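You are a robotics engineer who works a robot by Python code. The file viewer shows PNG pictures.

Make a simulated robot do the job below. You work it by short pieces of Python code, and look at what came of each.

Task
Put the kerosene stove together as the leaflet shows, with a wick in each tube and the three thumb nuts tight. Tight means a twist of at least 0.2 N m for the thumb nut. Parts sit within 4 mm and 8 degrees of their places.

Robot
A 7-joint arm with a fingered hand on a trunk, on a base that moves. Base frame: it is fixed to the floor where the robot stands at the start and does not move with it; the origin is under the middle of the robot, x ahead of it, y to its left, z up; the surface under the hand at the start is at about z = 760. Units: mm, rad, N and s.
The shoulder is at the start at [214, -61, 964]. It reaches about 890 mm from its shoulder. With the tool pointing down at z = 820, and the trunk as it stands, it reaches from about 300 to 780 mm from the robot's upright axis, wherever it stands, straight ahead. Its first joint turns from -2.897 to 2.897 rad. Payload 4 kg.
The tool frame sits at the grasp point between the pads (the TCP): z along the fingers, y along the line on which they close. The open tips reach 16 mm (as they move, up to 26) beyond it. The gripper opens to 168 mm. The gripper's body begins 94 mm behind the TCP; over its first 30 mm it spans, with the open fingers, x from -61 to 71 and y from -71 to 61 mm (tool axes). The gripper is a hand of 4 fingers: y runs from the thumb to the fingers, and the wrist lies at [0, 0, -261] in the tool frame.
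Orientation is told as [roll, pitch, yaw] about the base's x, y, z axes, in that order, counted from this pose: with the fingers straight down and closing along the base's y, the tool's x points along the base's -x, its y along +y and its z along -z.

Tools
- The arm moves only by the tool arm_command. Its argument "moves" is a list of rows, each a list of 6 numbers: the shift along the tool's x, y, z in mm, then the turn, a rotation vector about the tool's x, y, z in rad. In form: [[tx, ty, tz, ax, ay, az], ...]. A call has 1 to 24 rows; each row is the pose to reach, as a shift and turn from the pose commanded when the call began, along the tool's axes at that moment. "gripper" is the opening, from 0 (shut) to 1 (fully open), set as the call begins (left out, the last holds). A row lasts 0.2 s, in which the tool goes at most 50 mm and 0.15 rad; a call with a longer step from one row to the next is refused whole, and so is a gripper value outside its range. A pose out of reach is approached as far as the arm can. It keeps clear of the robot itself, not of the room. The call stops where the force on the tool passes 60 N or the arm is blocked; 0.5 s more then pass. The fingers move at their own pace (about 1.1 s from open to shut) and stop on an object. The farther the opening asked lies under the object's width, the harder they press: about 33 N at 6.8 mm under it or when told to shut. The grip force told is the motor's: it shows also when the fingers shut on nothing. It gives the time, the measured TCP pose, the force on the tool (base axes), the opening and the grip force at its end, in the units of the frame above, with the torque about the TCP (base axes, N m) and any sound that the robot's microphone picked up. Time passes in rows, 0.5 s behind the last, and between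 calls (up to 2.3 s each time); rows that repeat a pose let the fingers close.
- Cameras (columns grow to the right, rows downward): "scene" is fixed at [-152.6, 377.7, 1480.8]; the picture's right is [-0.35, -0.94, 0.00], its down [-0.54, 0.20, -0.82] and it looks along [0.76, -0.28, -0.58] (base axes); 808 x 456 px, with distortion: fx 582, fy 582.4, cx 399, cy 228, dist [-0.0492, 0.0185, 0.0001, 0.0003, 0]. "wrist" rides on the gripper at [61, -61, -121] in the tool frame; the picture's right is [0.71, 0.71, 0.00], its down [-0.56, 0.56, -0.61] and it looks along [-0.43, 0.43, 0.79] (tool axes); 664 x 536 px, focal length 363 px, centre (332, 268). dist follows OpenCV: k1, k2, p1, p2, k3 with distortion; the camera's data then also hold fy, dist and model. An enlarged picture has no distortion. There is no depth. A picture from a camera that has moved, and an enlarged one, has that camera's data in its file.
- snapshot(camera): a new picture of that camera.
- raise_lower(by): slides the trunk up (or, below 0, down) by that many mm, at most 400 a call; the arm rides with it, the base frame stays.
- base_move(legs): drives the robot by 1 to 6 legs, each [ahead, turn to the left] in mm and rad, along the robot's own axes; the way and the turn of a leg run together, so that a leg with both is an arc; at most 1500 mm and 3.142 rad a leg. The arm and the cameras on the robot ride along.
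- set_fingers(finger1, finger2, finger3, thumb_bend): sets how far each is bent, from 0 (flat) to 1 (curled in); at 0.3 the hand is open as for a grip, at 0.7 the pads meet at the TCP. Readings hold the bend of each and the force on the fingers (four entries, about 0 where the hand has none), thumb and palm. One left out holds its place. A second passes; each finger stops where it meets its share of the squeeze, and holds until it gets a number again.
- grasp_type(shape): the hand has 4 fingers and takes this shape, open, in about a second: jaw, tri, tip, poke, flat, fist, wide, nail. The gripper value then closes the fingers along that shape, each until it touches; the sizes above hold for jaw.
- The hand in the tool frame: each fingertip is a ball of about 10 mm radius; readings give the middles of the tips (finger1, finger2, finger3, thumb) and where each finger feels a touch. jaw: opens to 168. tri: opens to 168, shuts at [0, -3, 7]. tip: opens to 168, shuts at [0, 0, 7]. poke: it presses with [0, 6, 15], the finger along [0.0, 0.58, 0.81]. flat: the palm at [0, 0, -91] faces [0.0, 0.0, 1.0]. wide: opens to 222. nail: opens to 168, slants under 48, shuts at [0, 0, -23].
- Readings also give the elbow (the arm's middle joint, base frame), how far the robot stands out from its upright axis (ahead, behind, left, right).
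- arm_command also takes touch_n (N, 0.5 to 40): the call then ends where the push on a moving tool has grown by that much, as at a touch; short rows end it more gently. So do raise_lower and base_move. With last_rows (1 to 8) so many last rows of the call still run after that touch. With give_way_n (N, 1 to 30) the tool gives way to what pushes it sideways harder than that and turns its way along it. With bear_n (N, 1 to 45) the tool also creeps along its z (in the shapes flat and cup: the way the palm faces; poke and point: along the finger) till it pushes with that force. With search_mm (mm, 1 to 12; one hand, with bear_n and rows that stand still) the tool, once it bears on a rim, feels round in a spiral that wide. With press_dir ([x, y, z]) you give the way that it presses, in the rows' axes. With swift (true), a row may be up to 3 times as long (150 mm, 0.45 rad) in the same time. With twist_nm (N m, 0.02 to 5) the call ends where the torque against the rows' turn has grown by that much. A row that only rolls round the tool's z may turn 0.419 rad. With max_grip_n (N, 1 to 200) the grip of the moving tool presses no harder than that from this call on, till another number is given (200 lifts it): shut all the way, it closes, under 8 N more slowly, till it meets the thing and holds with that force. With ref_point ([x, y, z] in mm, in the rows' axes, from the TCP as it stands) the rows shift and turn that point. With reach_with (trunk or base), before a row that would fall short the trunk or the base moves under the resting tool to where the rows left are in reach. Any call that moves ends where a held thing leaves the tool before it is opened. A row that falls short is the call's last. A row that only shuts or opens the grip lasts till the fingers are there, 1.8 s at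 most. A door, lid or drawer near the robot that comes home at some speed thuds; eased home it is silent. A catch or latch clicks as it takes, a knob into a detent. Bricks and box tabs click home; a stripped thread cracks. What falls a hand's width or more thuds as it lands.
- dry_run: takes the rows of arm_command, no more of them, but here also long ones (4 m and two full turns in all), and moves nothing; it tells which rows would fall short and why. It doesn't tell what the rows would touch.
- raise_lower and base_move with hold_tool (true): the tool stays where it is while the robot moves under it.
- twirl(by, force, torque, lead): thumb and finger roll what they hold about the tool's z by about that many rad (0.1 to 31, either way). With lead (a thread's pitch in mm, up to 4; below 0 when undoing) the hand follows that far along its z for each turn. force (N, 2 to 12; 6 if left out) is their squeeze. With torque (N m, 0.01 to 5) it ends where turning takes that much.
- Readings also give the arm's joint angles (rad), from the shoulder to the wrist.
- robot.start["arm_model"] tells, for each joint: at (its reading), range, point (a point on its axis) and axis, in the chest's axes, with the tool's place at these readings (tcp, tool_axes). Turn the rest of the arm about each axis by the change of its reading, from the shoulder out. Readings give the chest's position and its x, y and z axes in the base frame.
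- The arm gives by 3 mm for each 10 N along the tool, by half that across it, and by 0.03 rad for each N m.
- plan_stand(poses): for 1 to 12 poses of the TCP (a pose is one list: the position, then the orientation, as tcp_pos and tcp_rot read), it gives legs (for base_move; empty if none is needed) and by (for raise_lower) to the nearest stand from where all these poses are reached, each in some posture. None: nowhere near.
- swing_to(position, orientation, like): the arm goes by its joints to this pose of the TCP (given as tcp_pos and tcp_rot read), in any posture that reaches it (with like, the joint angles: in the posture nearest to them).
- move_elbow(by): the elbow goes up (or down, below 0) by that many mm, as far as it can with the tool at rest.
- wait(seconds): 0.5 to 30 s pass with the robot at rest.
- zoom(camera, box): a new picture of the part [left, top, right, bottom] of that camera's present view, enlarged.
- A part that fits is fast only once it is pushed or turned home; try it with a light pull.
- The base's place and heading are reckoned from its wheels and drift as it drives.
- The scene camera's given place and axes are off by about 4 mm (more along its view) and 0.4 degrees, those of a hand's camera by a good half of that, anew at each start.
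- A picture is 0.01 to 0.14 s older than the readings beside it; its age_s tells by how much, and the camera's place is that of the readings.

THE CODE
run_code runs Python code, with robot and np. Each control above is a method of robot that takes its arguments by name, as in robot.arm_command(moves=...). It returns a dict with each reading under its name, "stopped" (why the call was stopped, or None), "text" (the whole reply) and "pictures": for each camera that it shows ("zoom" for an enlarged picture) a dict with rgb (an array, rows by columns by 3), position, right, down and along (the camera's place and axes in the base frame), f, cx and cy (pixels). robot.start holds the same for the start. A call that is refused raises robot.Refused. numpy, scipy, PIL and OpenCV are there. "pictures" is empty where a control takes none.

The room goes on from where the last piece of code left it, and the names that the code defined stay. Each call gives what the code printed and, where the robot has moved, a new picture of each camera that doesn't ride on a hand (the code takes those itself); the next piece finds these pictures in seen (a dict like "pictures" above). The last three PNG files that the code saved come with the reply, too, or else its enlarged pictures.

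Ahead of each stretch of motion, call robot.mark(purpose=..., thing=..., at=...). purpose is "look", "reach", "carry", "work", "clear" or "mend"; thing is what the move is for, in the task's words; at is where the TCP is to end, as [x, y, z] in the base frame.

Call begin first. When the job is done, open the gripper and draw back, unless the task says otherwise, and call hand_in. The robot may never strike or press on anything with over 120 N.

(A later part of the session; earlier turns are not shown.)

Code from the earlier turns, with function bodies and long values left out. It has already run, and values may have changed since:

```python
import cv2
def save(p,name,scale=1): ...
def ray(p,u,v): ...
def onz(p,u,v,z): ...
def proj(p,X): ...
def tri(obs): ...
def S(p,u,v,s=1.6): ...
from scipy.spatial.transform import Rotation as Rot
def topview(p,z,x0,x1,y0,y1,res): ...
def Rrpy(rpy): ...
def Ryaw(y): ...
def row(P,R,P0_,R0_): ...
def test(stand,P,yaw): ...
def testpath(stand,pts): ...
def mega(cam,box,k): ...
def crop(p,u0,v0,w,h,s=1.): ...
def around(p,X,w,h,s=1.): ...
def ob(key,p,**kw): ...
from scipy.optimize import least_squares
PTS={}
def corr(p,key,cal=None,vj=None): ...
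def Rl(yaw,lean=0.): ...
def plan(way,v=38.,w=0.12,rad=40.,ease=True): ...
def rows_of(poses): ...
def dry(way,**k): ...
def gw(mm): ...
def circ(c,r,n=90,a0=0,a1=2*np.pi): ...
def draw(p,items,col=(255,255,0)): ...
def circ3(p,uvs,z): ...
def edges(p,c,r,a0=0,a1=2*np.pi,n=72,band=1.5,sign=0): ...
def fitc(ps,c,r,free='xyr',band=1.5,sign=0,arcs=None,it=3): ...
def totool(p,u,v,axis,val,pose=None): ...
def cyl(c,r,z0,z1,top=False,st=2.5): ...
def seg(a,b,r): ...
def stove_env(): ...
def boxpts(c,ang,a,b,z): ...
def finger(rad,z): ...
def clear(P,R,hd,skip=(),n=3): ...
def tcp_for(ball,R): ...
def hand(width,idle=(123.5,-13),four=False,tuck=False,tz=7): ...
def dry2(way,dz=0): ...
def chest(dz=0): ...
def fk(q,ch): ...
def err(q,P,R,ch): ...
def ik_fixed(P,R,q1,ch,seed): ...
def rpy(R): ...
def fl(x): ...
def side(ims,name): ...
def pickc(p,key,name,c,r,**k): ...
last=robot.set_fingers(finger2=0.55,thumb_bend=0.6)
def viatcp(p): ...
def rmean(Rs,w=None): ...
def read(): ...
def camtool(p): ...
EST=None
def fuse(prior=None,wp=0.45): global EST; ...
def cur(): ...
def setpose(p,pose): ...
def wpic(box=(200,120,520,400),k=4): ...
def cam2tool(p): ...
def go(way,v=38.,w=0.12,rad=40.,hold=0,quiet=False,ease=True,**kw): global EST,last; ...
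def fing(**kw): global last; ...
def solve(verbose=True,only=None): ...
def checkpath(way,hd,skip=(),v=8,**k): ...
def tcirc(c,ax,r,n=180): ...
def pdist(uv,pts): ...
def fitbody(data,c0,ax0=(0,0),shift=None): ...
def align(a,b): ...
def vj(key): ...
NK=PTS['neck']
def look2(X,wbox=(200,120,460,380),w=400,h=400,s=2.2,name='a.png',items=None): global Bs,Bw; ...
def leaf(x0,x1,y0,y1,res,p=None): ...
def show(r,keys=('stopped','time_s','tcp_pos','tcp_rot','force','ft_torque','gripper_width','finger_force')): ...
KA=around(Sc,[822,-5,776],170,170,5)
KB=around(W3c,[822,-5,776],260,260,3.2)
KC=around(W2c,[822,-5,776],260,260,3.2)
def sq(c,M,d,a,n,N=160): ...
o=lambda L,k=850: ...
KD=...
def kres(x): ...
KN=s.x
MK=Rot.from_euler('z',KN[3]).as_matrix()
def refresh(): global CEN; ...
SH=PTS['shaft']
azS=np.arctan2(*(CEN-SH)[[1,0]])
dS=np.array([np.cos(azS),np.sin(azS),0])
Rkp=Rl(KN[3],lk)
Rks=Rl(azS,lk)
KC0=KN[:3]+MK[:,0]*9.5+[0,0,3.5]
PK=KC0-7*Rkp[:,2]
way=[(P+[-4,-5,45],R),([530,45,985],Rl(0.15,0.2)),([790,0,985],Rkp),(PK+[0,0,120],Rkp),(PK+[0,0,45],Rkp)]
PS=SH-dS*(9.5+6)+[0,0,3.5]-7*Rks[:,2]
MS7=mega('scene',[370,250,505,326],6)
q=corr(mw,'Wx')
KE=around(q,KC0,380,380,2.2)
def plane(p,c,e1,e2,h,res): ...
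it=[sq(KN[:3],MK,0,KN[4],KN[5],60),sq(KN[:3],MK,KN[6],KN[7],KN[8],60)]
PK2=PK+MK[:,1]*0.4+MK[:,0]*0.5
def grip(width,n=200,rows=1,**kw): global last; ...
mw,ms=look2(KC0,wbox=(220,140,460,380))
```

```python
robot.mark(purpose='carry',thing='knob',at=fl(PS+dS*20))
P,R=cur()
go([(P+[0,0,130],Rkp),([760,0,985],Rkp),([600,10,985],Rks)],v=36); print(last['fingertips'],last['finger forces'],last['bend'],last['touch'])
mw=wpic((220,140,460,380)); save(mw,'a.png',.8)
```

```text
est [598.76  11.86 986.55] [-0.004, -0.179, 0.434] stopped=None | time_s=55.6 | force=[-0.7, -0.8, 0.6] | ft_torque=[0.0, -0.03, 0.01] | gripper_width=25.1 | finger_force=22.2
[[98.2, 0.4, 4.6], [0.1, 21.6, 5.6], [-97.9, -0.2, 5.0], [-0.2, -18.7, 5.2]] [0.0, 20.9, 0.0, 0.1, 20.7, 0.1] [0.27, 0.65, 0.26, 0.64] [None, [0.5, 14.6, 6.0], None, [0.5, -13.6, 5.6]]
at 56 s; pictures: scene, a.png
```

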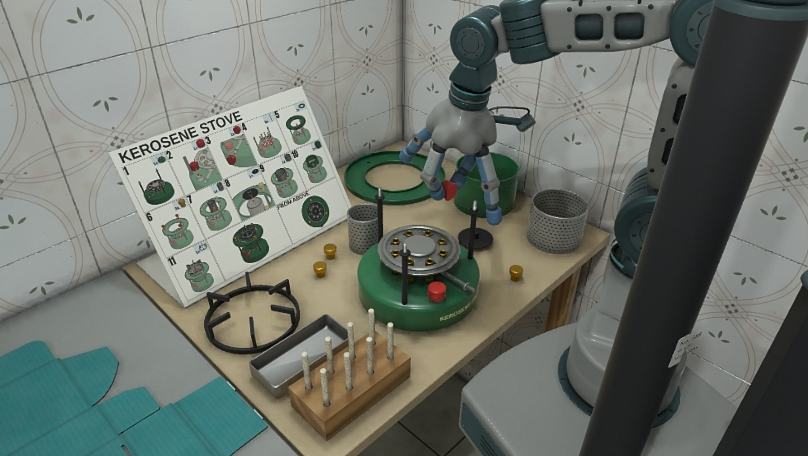

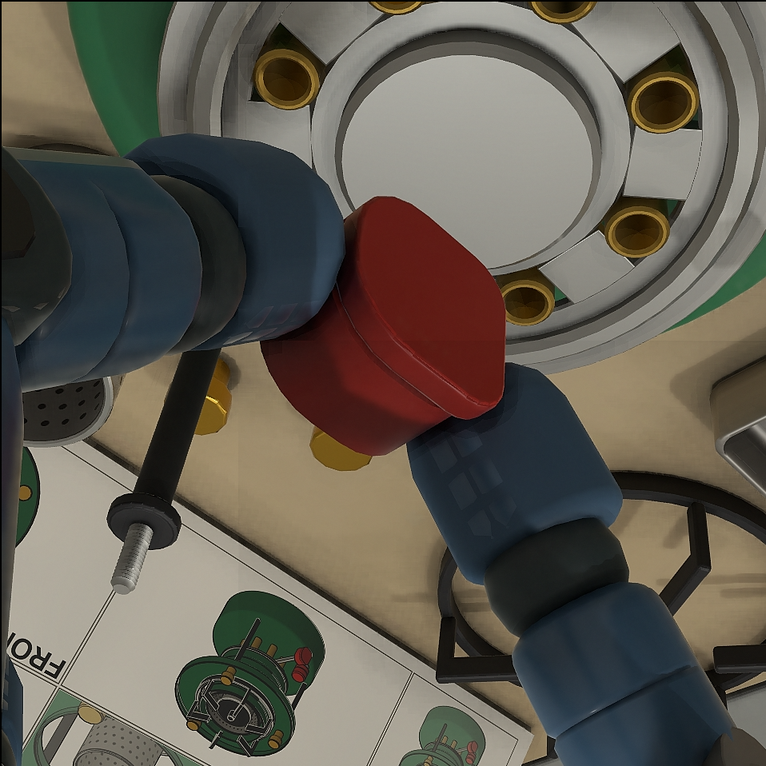

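```python
MW11=wpic((100,0,664,400))
fing(finger3=0.0)
mw=wpic((220,140,460,380)); save(mw,'a.png',.8)
```

```text
bend [0.27, 0.65, 0.09, 0.64] tips [[98.2, 0.4, 4.6], [-0.7, 20.2, 5.5], [-118.9, -0.2, -7.9], [-0.4, -19.9, 6.9]] F [0.0, 20.0, 0.0, 0.0, 20.1, 0.0] touch [None, [-0.9, 14.0, 5.6], None, [0.5, -13.9, 6.2]] force [-0.6, 0.5, 0.6]
at 57 s; pictures: scene, a.png
```

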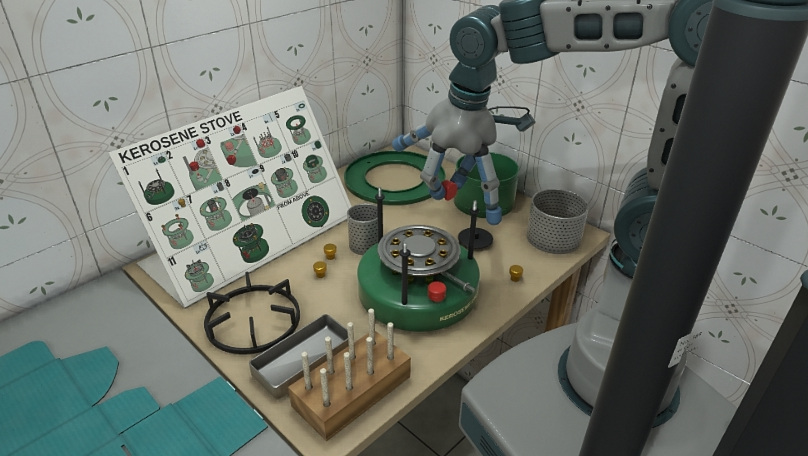

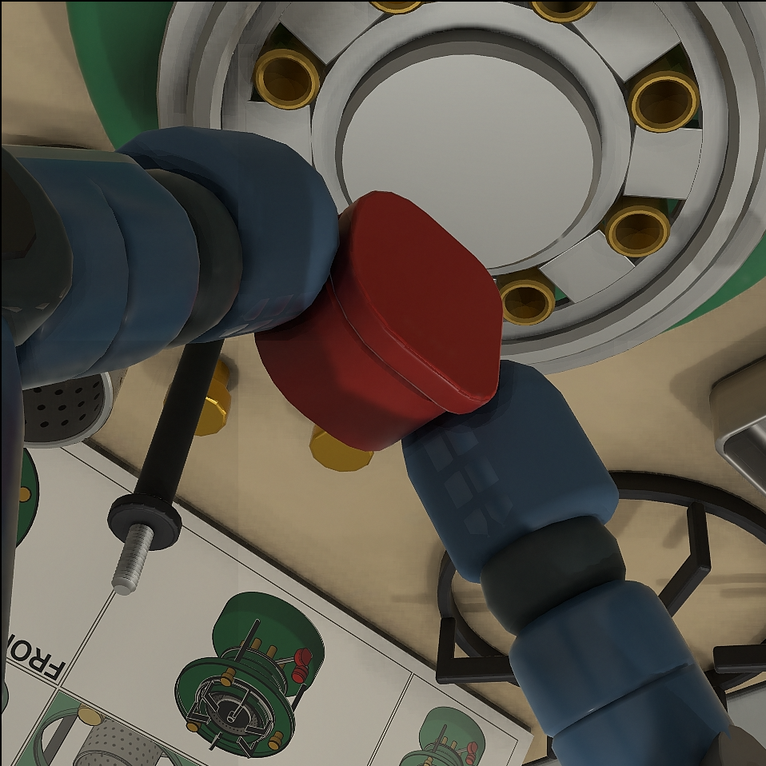

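```python
PSa=PS-dS*1
way=[([495,8,975],Rks),(PSa+[0,0,50],Rks),(PSa,Rks)]
checkpath(way,hand(22,idle=(127,-16)),skip=('knob',))
go(way,v=30); print(last['fingertips'],last['finger forces'],last['joint angles'])
mw,ms=look2(SH,wbox=(220,140,460,380),w=330,h=300,s=2.7)
```

```text
clearance {'shaft': (12.6, 'th', [477.0, -2.0, 848.0]), 'boss': (7.4, 'f3', [477.0, -2.0, 848.0])}
est [478.17  -4.23 847.53] [0.003, -0.183, 0.44] stopped=None | time_s=59.1 | force=[-0.1, -0.7, -0.5] | ft_torque=[-0.04, 0.04, 0.01] | gripper_width=85.0 | finger_force=20.3
[[98.2, 0.4, 4.6], [-0.7, 20.2, 5.5], [-121.1, -0.6, -9.6], [-0.4, -19.9, 6.9]] [0.1, 20.0, 0.0, 0.1, 20.0, 0.0] [1.243, -2.112, -0.003, 2.478, 0.11, 0.506, -1.061]
split 800
at 59 s; pictures: scene, a.png
```

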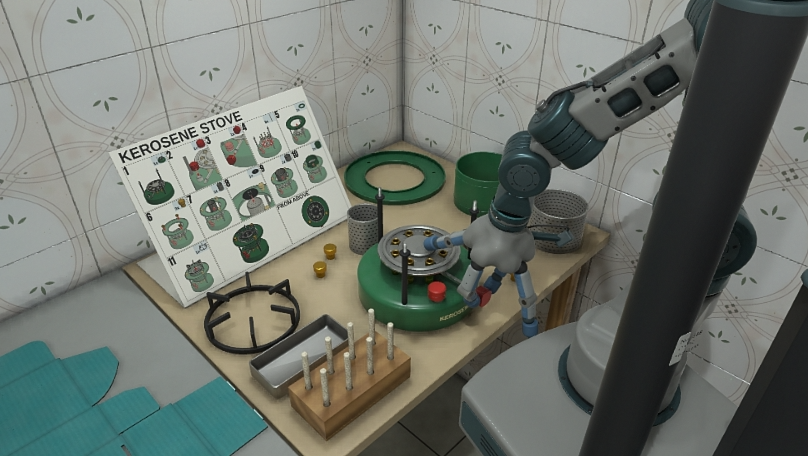

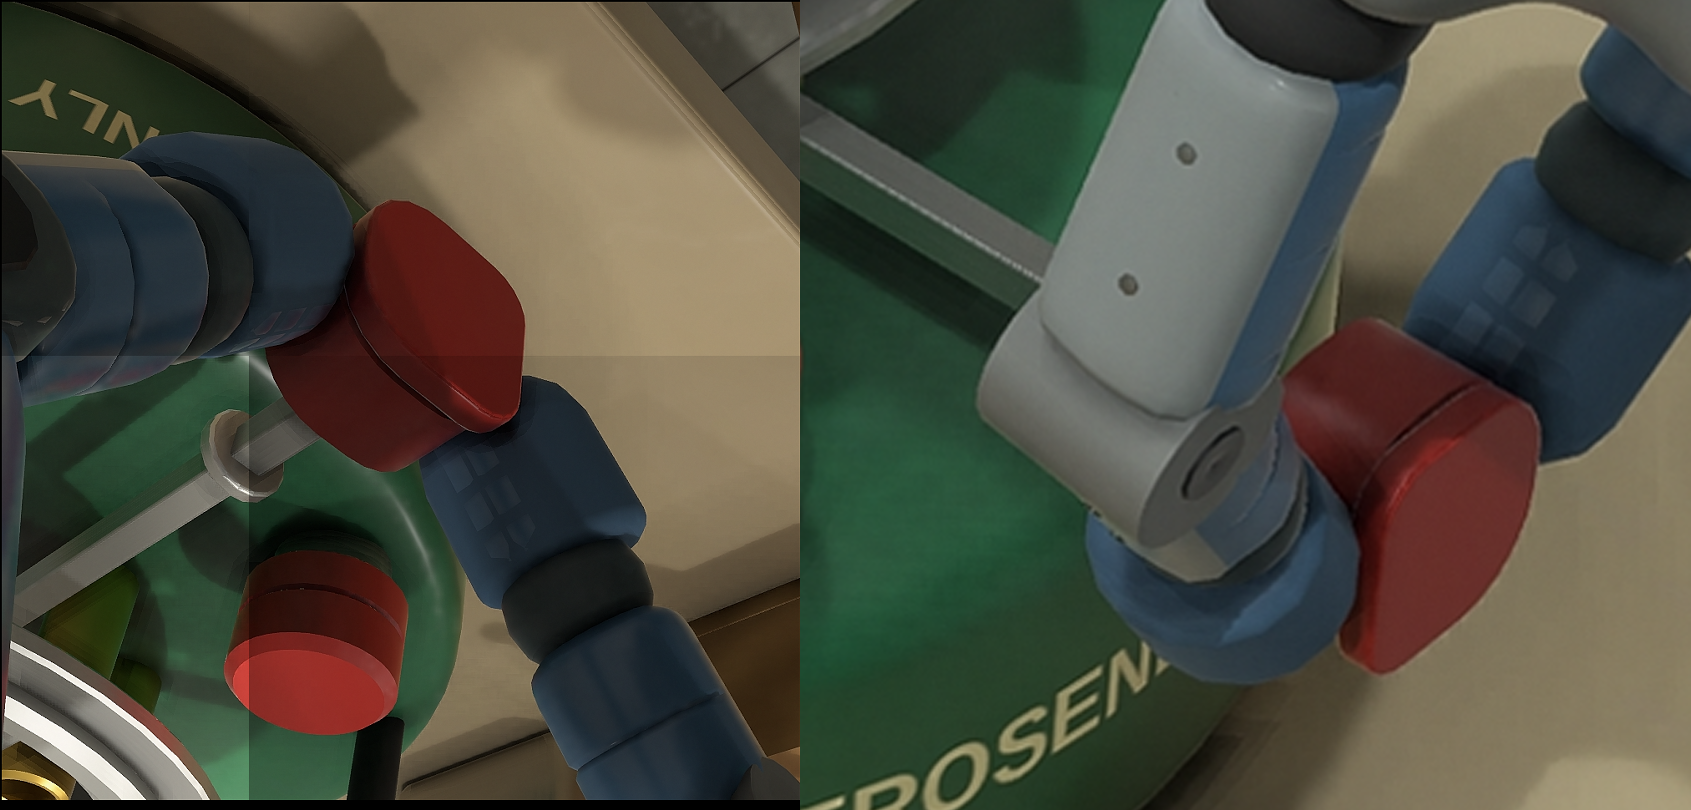

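```python
MW12=mw; MS8=ms
KW=crop(mw,220,200,460,440,2.0); KS=around(corr(ms,'S'),SH-dS*18,190,190,4.6); print(side([KW,KS],'a.png'))
r=robot.zoom(camera='scene',box=[385,215,485,271]); save(r['pictures']['zoom'],'b.png',1.4)
print(last['bend'])
```

```text
[   0  920 1793]
[0.27, 0.65, 0.07, 0.64]
at 59 s; pictures: a.png, b.png
```

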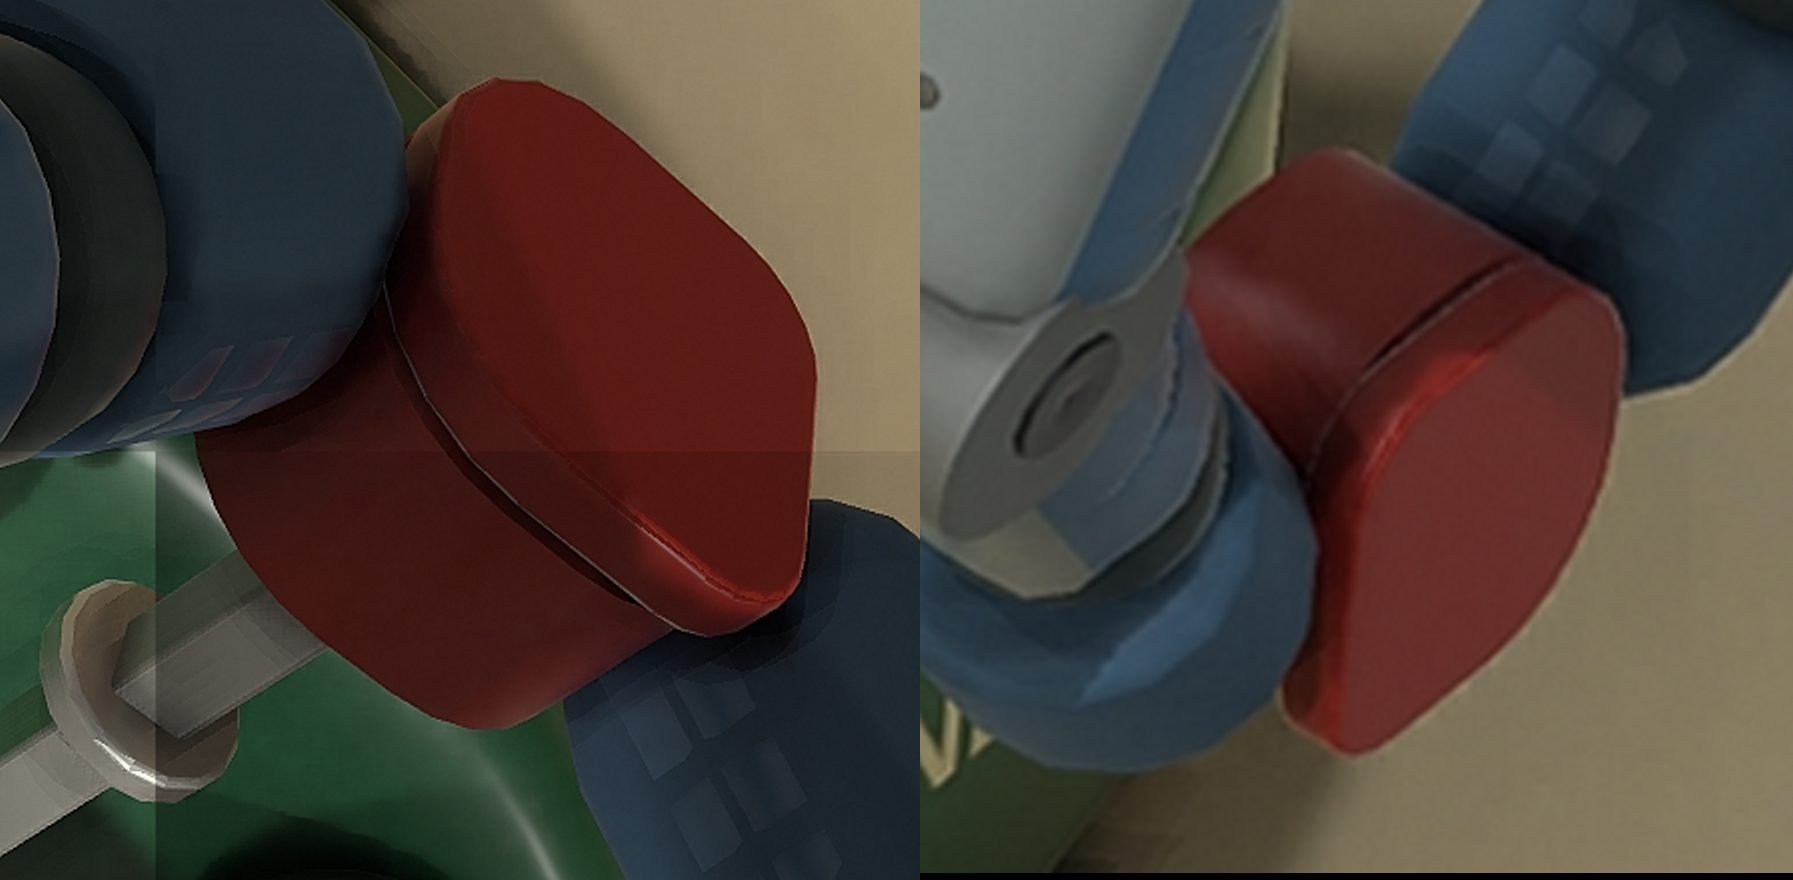

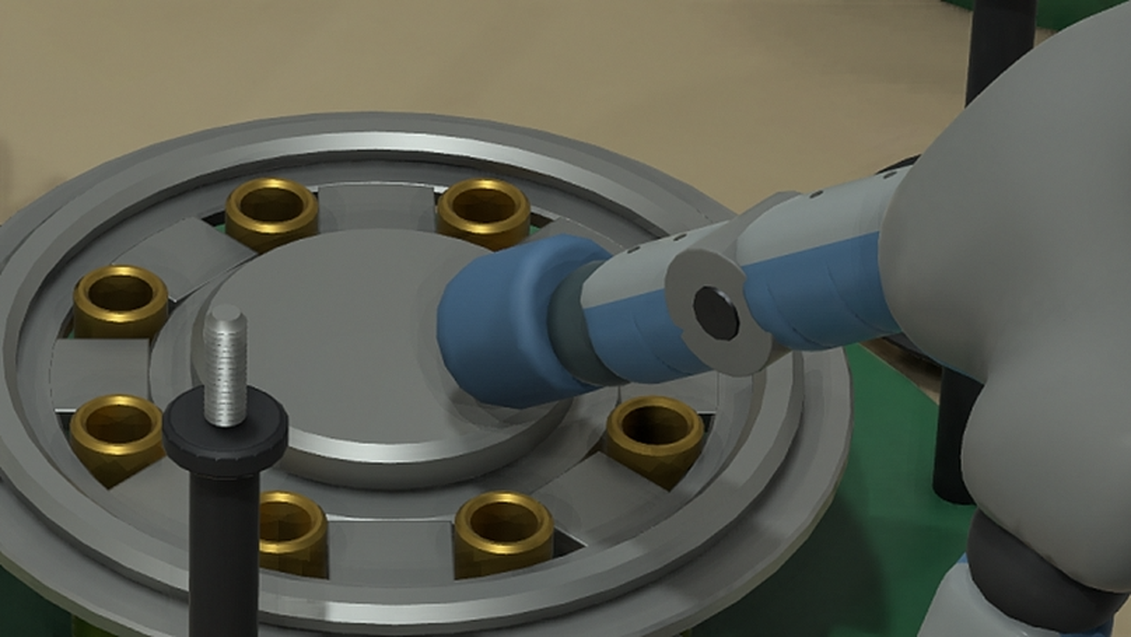

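```python
Bw12=crop(mw,0,0,960,960,800/960)
o9=lambda L:[(u-920,v) for u,v in L]
KD2=KD+[(KE,0,[(378,150),(385,240),(440,335),(530,420),(620,505),(665,525),(705,510),(713,400),(700,310),(640,235),(540,140),(470,82),(420,68)]),(KE,1,[(145,370),(160,460),(230,555),(330,640),(420,681),(160,295)])]
KWc=corr(KW,'Wx')
KD3=[(KWc,0,[(437,165),(445,260),(490,360),(560,445),(640,520),(720,585),(765,600),(800,575),(812,470),(816,370),(785,285),(690,190),(600,110),(540,82),(490,82),(460,110)]),(KWc,1,[(196,440),(220,520),(290,615),(390,695),(470,728)]),
     (KS,0,o9([(1360,540),(1385,470),(1440,405),(1530,330),(1590,292),(1622,340),(1612,470),(1555,590),(1470,680),(1380,745),(1345,730),(1350,620)])),(KS,1,o9([(1190,250),(1260,190),(1320,150)]))]
th=np.linspace(0,2*np.pi,160)
def outl(c,M,d,a):
    r=sum(a[k]*np.cos(k*th) for k in range(len(a))); return c+np.stack([np.full(len(th),d),r*np.cos(th),r*np.sin(th)],1)@M.T
pics=[KA,KB,KC,KE,KWc,KS]
def unp(x): return x[:3],Rot.from_euler('z',x[3]).as_matrix(),x[4:7],Rot.from_euler('xyz',x[7:10]).as_matrix(),x[10],x[11:20],x[20:25],x[25:].reshape(-1,3)
def kres2(x):
    c0,M0,c1,M1,L,a,b,sh=unp(x); out=[]
    for D,c,M in ((KD2,c0,M0),(KD3,c1,M1)):
        for p,k,pts in D:
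            cc=c+sh[[p is q for q in pics].index(True)]; X=outl(cc,M,0,a) if k==0 else outl(cc,M,L,b)
            out.append(pdist(proj(p,X),np.array(pts,float))*np.linalg.norm(c-p['position'])/p['f']/0.2)
    out+=[(sh/np.array([.1,.5,.5,.7,.7,.1])[:,None]).ravel(),[a[1::2].sum()*10,b[1::2].sum()*3],(b-[14,0,0,0,-.3])/1.]
    return np.concatenate(out)
x0=np.r_[KN[:3],KN[3],SH-dS*26,0,0,azS,18.8,[14.6,0,0,0,-.8,0,0,0,0],[14,0,0,0,-.3],np.zeros(18)]
s=least_squares(kres2,x0,loss='soft_l1',f_scale=1.5); c0,M0,c1,M1,L,a,b,sh=unp(s.x)
print('table',c0,np.degrees(s.x[3]),'hand',c1,np.degrees(s.x[7:10]),'L',L,a,b,sh,np.sqrt(np.mean(s.fun**2)))
MSf=Rot.from_euler('z',azS).as_matrix(); print('rear centre in shaft frame',MSf.T@(c1+M1[:,0]*L-SH))
def shaftbox(): return [np.array([SH+dS*t+MSf[:,1]*a_+MSf[:,2]*b_ for t in np.linspace(0,14,15)]) for a_ in (-3,3) for b_ in (-3,3)]
side([draw(p,[outl(c1+sh[i],M1,0,a)[::3],outl(c1+sh[i],M1,L,b)[::3]]+shaftbox()) for i,p in ((4,KWc),(5,KS))],'a.png')
save(draw(around(corr(MS7,'S'),SH,160,120,6),shaftbox()),'b.png')
```

```text
table [816.96  -7.49 774.8 ] 19.11685262728133 hand [469.46  -6.76 836.65] [ 0.49 -0.99 26.55] L 18.85324969846962 [14.74  0.6  -0.11 -0.39 -0.89 -0.26  0.03  0.05  0.12] [14.42  0.09 -0.04  0.   -0.45] [[-0.   -0.01  0.  ]
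 [ 0.36 -0.09 -0.36]
 [-0.09  0.23  0.24]
 [-0.4   0.06  0.05]
 [-0.32 -0.7   0.16]
 [ 0.01  0.01 -0.  ]] 0.8488313961970411
rear centre in shaft frame [-8.32 -0.79 -0.65]
at 59 s; pictures: a.png, b.png
```

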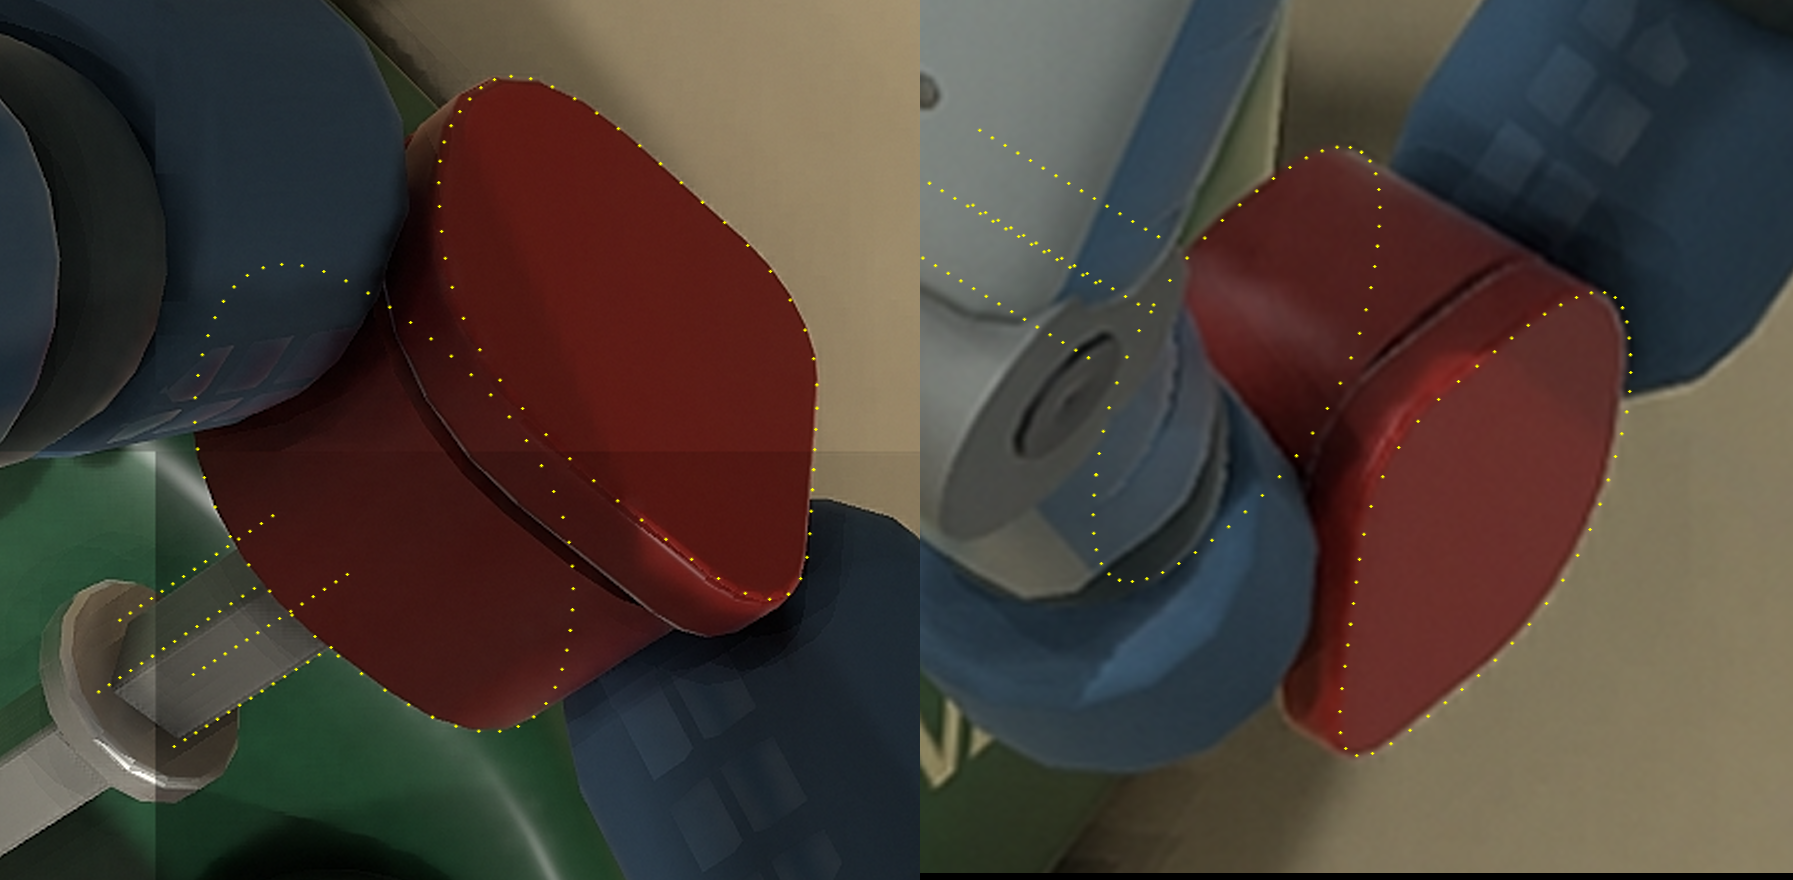

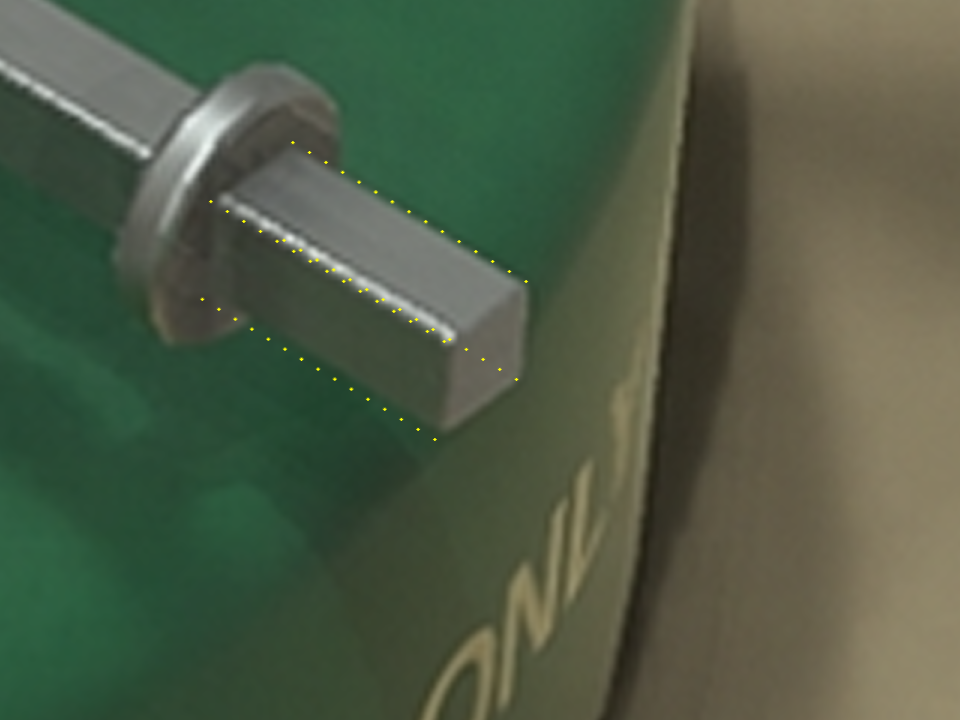

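```python
P,R=cur(); Q=Rot.from_euler('z',np.radians(-1.3)).as_matrix(); cr=c1+M1[:,0]*L
Pn=cr+Q@(P-cr)+MSf[:,1]*0.8+[0,0,0.6]; Rn2=Q@R
go([(Pn+dS*4,Rn2),(Pn+dS*24,Rn2)],v=2.2,rad=1,ease=False,touch_n=4)
print('advance',MSf.T@(cur()[0]-Pn),last['finger forces'])
mw,ms=look2(SH,wbox=(220,140,460,380),w=330,h=300,s=2.7)
```

```text
est [496.99   5.77 848.15] [0.004, -0.183, 0.418] stopped=stopped in row 11: the force on the tool changed by as much  | time_s=62.0 | force=[-1.1, 0.0, 0.3] | ft_torque=[0.01, 0.04, 0.0] | gripper_width=85.0 | finger_force=20.8
advance [21.32  0.11  0.02] [0.1, 20.5, 0.0, 0.0, 20.3, 0.1]
split 800
at 62 s; pictures: scene, a.png
```

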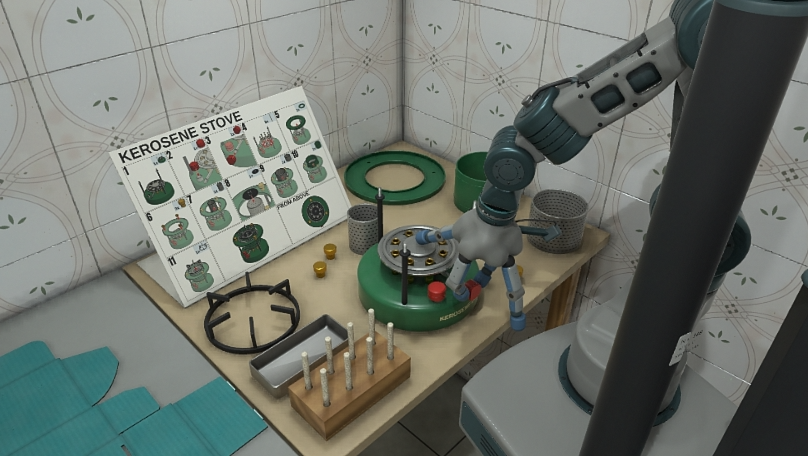

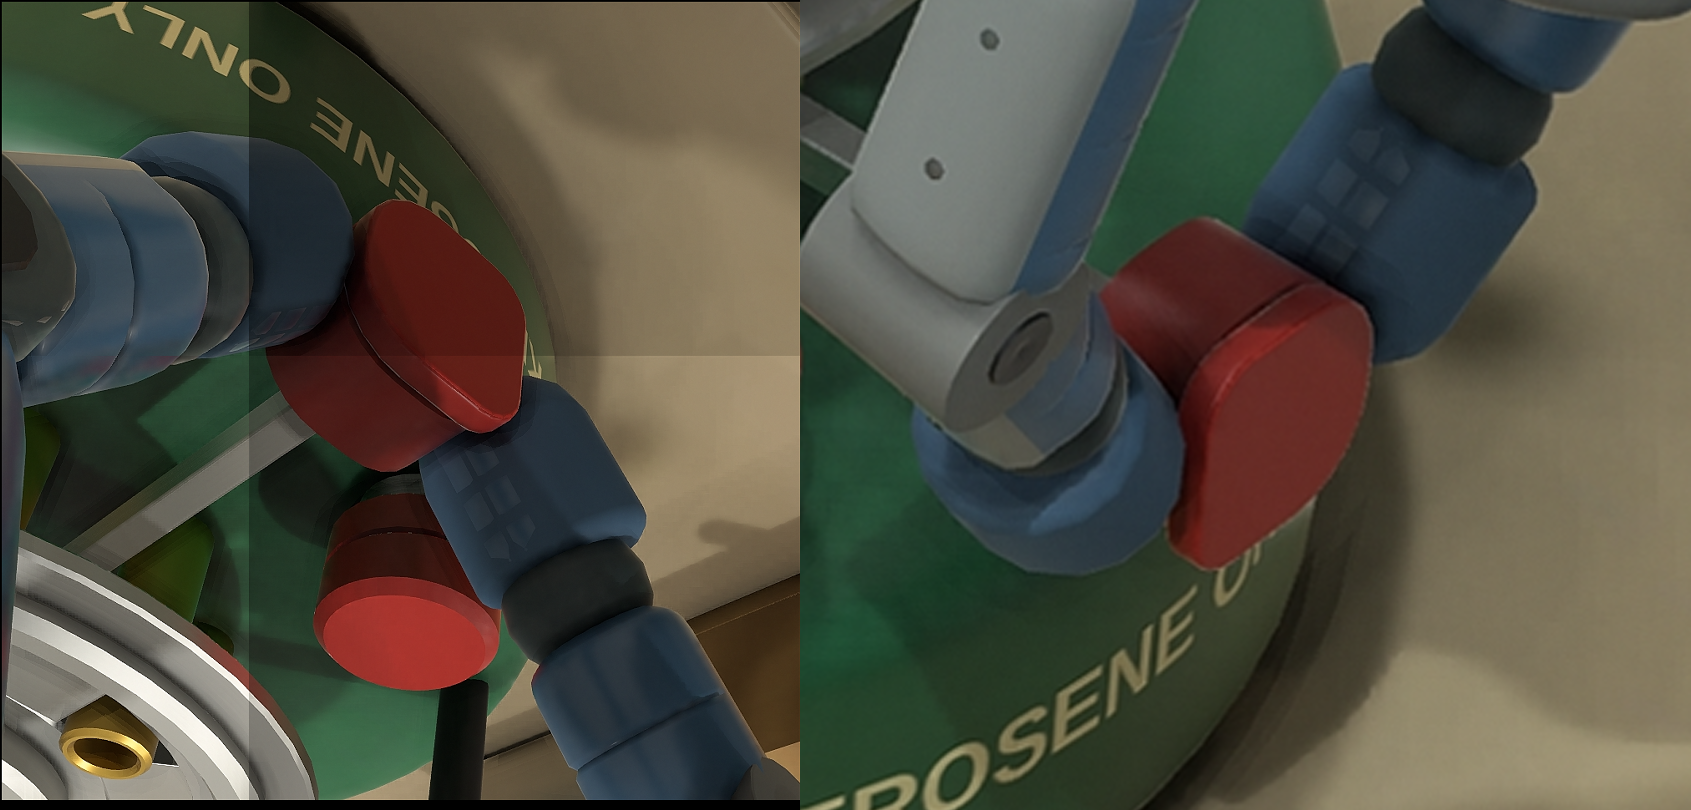

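```python
robot.mark(purpose='work',thing='knob',at=fl(cur()[0]+dS*2))
P,R=cur()
go([(P+dS*7,R)],v=1.0,ease=False,touch_n=15)
print('advance',MSf.T@(cur()[0]-Pn),last['finger forces'])
mw,ms=look2(SH,wbox=(220,140,460,380),w=330,h=300,s=2.7)
def stovecheck():
    m=corr(mega('scene',[360,180,495,330],6),'S')
    out=[]
    for i in (0,1,2,7,6): 
        try:
            x,e,n=fitc(m,PTS[f'T{i}'],5.3,band=1.2); out.append((i,(x[:2]-PTS[f'T{i}'][:2]).round(2).tolist(),e))
        except Exception as ex: pass
    print(out); return m
m=stovecheck(); save(draw(m,[PTS[k] for k in ('P0','P1','P2','T0','T1','T2','T7')]),'b.png',1.2)
```

```text
est [498.33   6.31 847.99] [0.002, -0.175, 0.418] stopped=None | time_s=63.8 | force=[-11.6, -4.7, 5.0] | ft_torque=[0.01, 0.06, -0.01] | gripper_width=85.0 | finger_force=22.2
advance [22.76  0.04 -0.14] [0.0, 22.6, 0.1, 0.1, 21.7, 0.0]
split 800
[(0, [0.36, 0.02], 0.08), (1, [0.13, -0.06], 0.07), (2, [0.28, -0.1], 0.08), (7, [-0.71, -1.43], 0.12), (6, [1.37, -0.35], 0.2)]
at 64 s; pictures: scene, a.png, b.png
```

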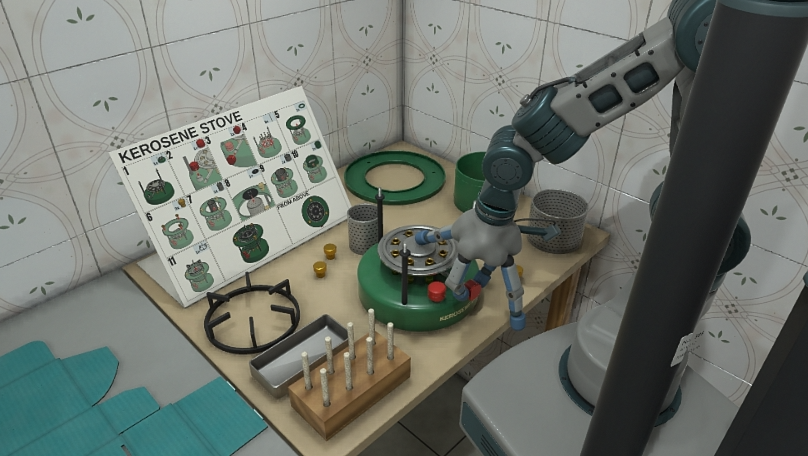

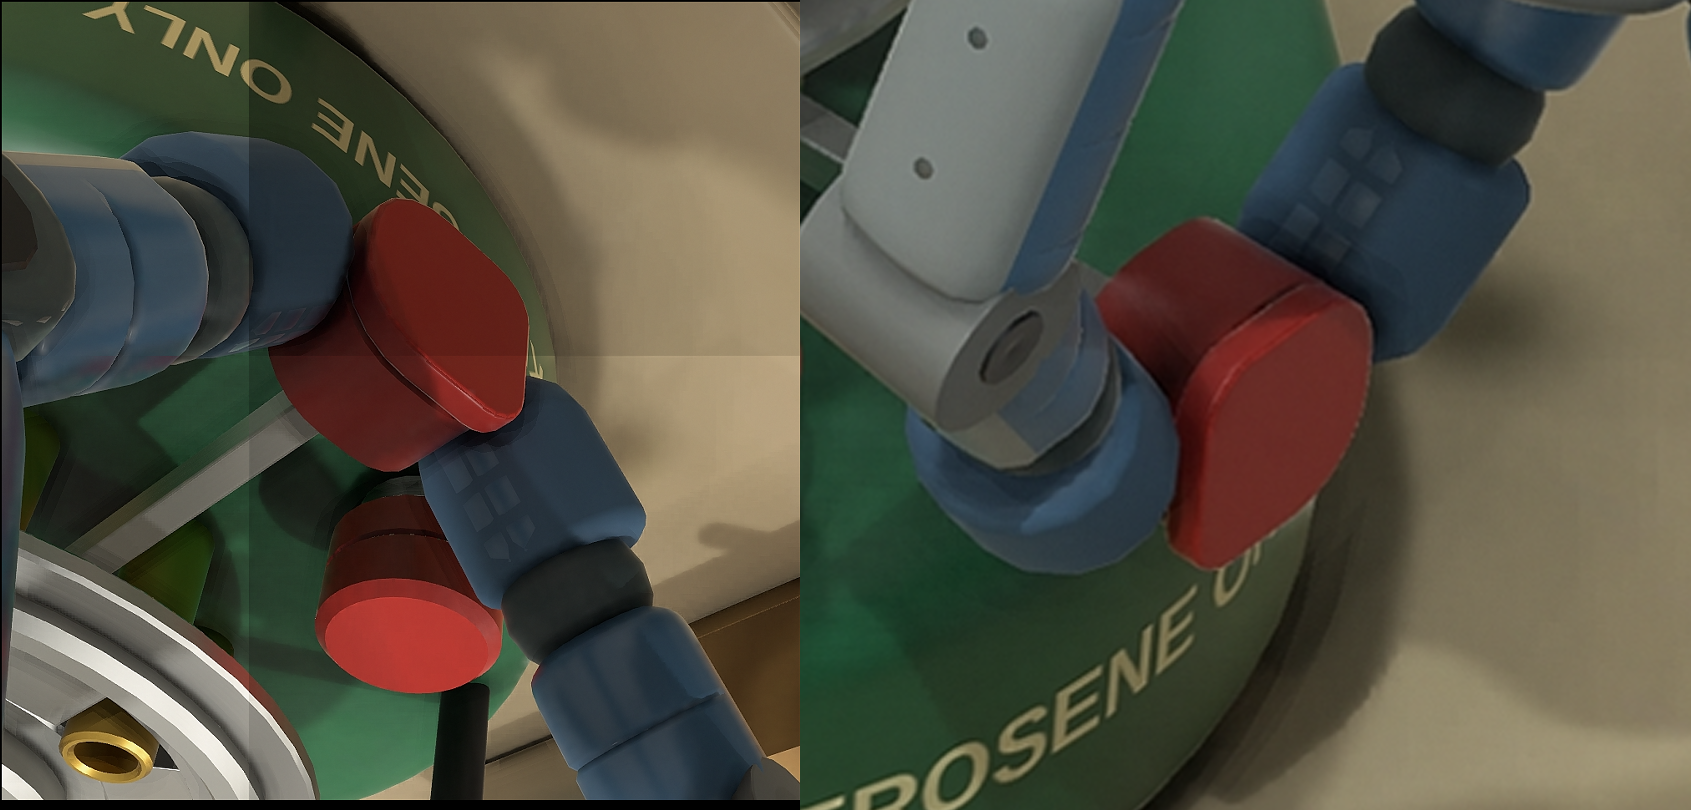

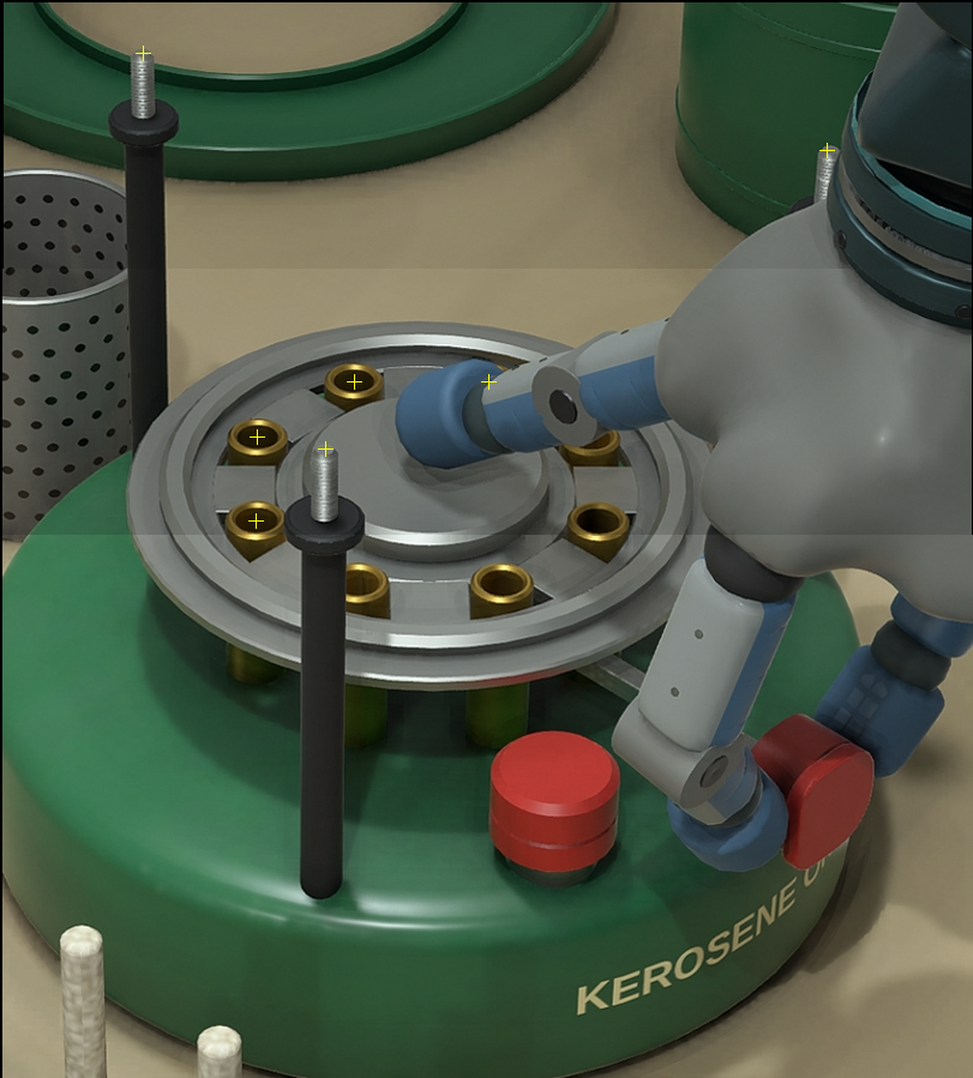

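```python
P,R=cur()
go([(P+dS*5+[0,0,1.0],R)],v=1.0,ease=False,touch_n=10); print(last['text'][-300:])
print('advance',MSf.T@(cur()[0]-Pn),last['finger forces']); m=stovecheck()
```

```text
est [502.96   7.98 848.31] [0.003, -0.171, 0.42] stopped=None | time_s=65.5 | force=[-14.8, -5.4, 2.8] | ft_torque=[-0.06, 0.07, 0.01] | gripper_width=85.0 | finger_force=21.9
w a turn about the tool's z of: [4.189, -1.92]
trunk travel left (down, up): [-528.0, 62.0]
robot x, y, heading: [171.2, -85.5, 0.14]
stands out: [474.0, 263.0, 267.0, 267.0]
chest position: [165.0, -85.0, 1044.3]
chest axes: [[0.99, 0.1408, 0.0014], [-0.1408, 0.99, 0.0003], [-0.0013, -0.0005, 1.0]]
advance [27.67 -0.4   0.18] [0.0, 22.6, 0.0, 0.0, 21.6, 0.1]
[(0, [1.43, 0.32], 0.23), (1, [1.61, -0.31], 0.23), (2, [1.31, 0.5], 0.25), (7, [0.26, -1.12], 0.22), (6, [-0.42, -0.37], 0.26)]
at 66 s; pictures: scene, 479_zoom.png, 480_zoom.png, 481_zoom.png
```

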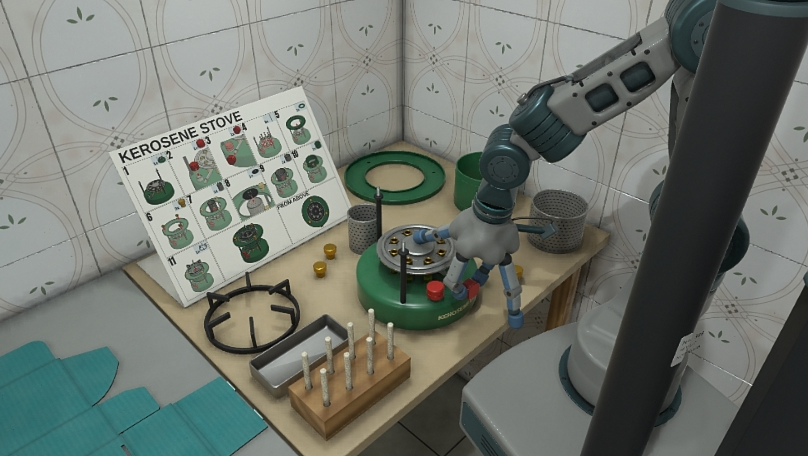

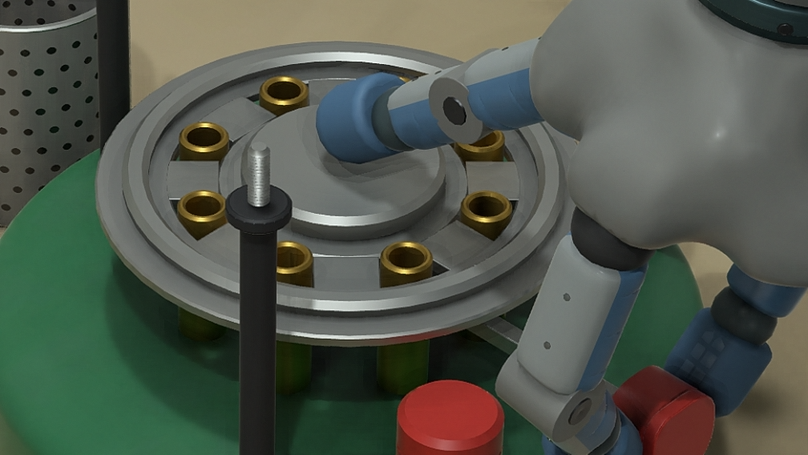

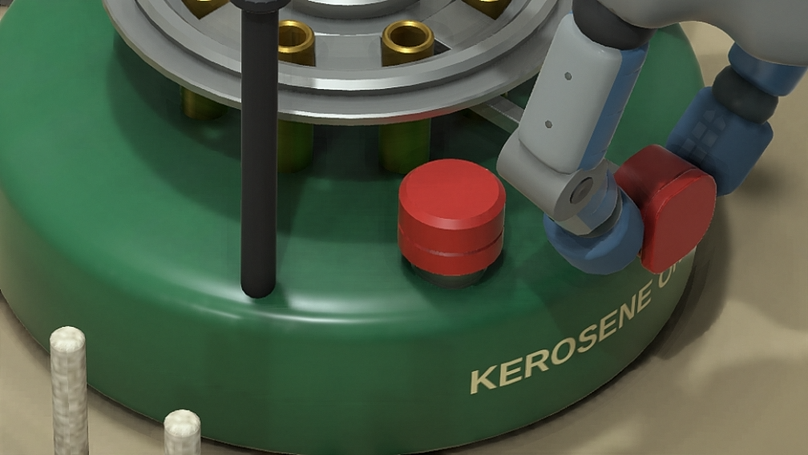

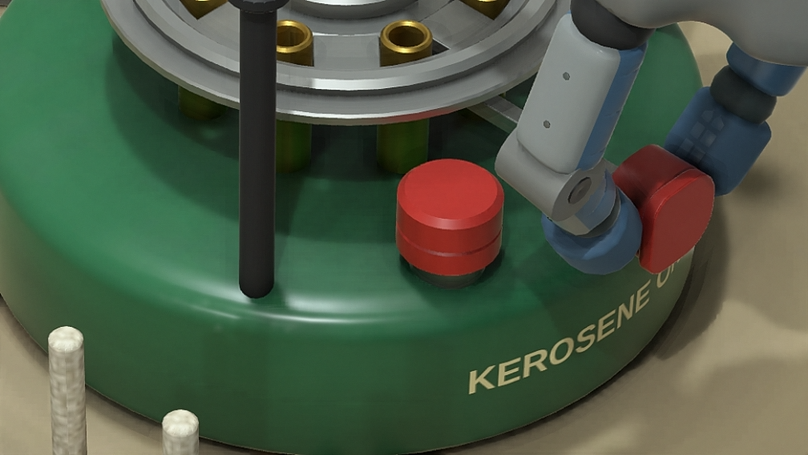

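```python
P,R=cur()
go([(P-dS*9.5,R)],v=2.5,ease=False,hold=2); print(last['mean force'],'advance',MSf.T@(cur()[0]-Pn),last['finger forces'])
mw,ms=look2(SH,wbox=(220,140,460,380),w=330,h=300,s=2.7)
```

```text
est [500.03   6.73 847.51] [0.005, -0.182, 0.416] stopped=None | time_s=66.8 | force=[-0.2, -1.0, 1.0] | ft_torque=[0.01, -0.02, -0.01] | gripper_width=85.0 | finger_force=21.0
[0.21, -0.54, -0.05] advance [24.48 -0.31 -0.62] [0.0, 21.0, 0.0, 0.1, 20.9, 0.0]
split 800
at 67 s; pictures: scene, a.png
```

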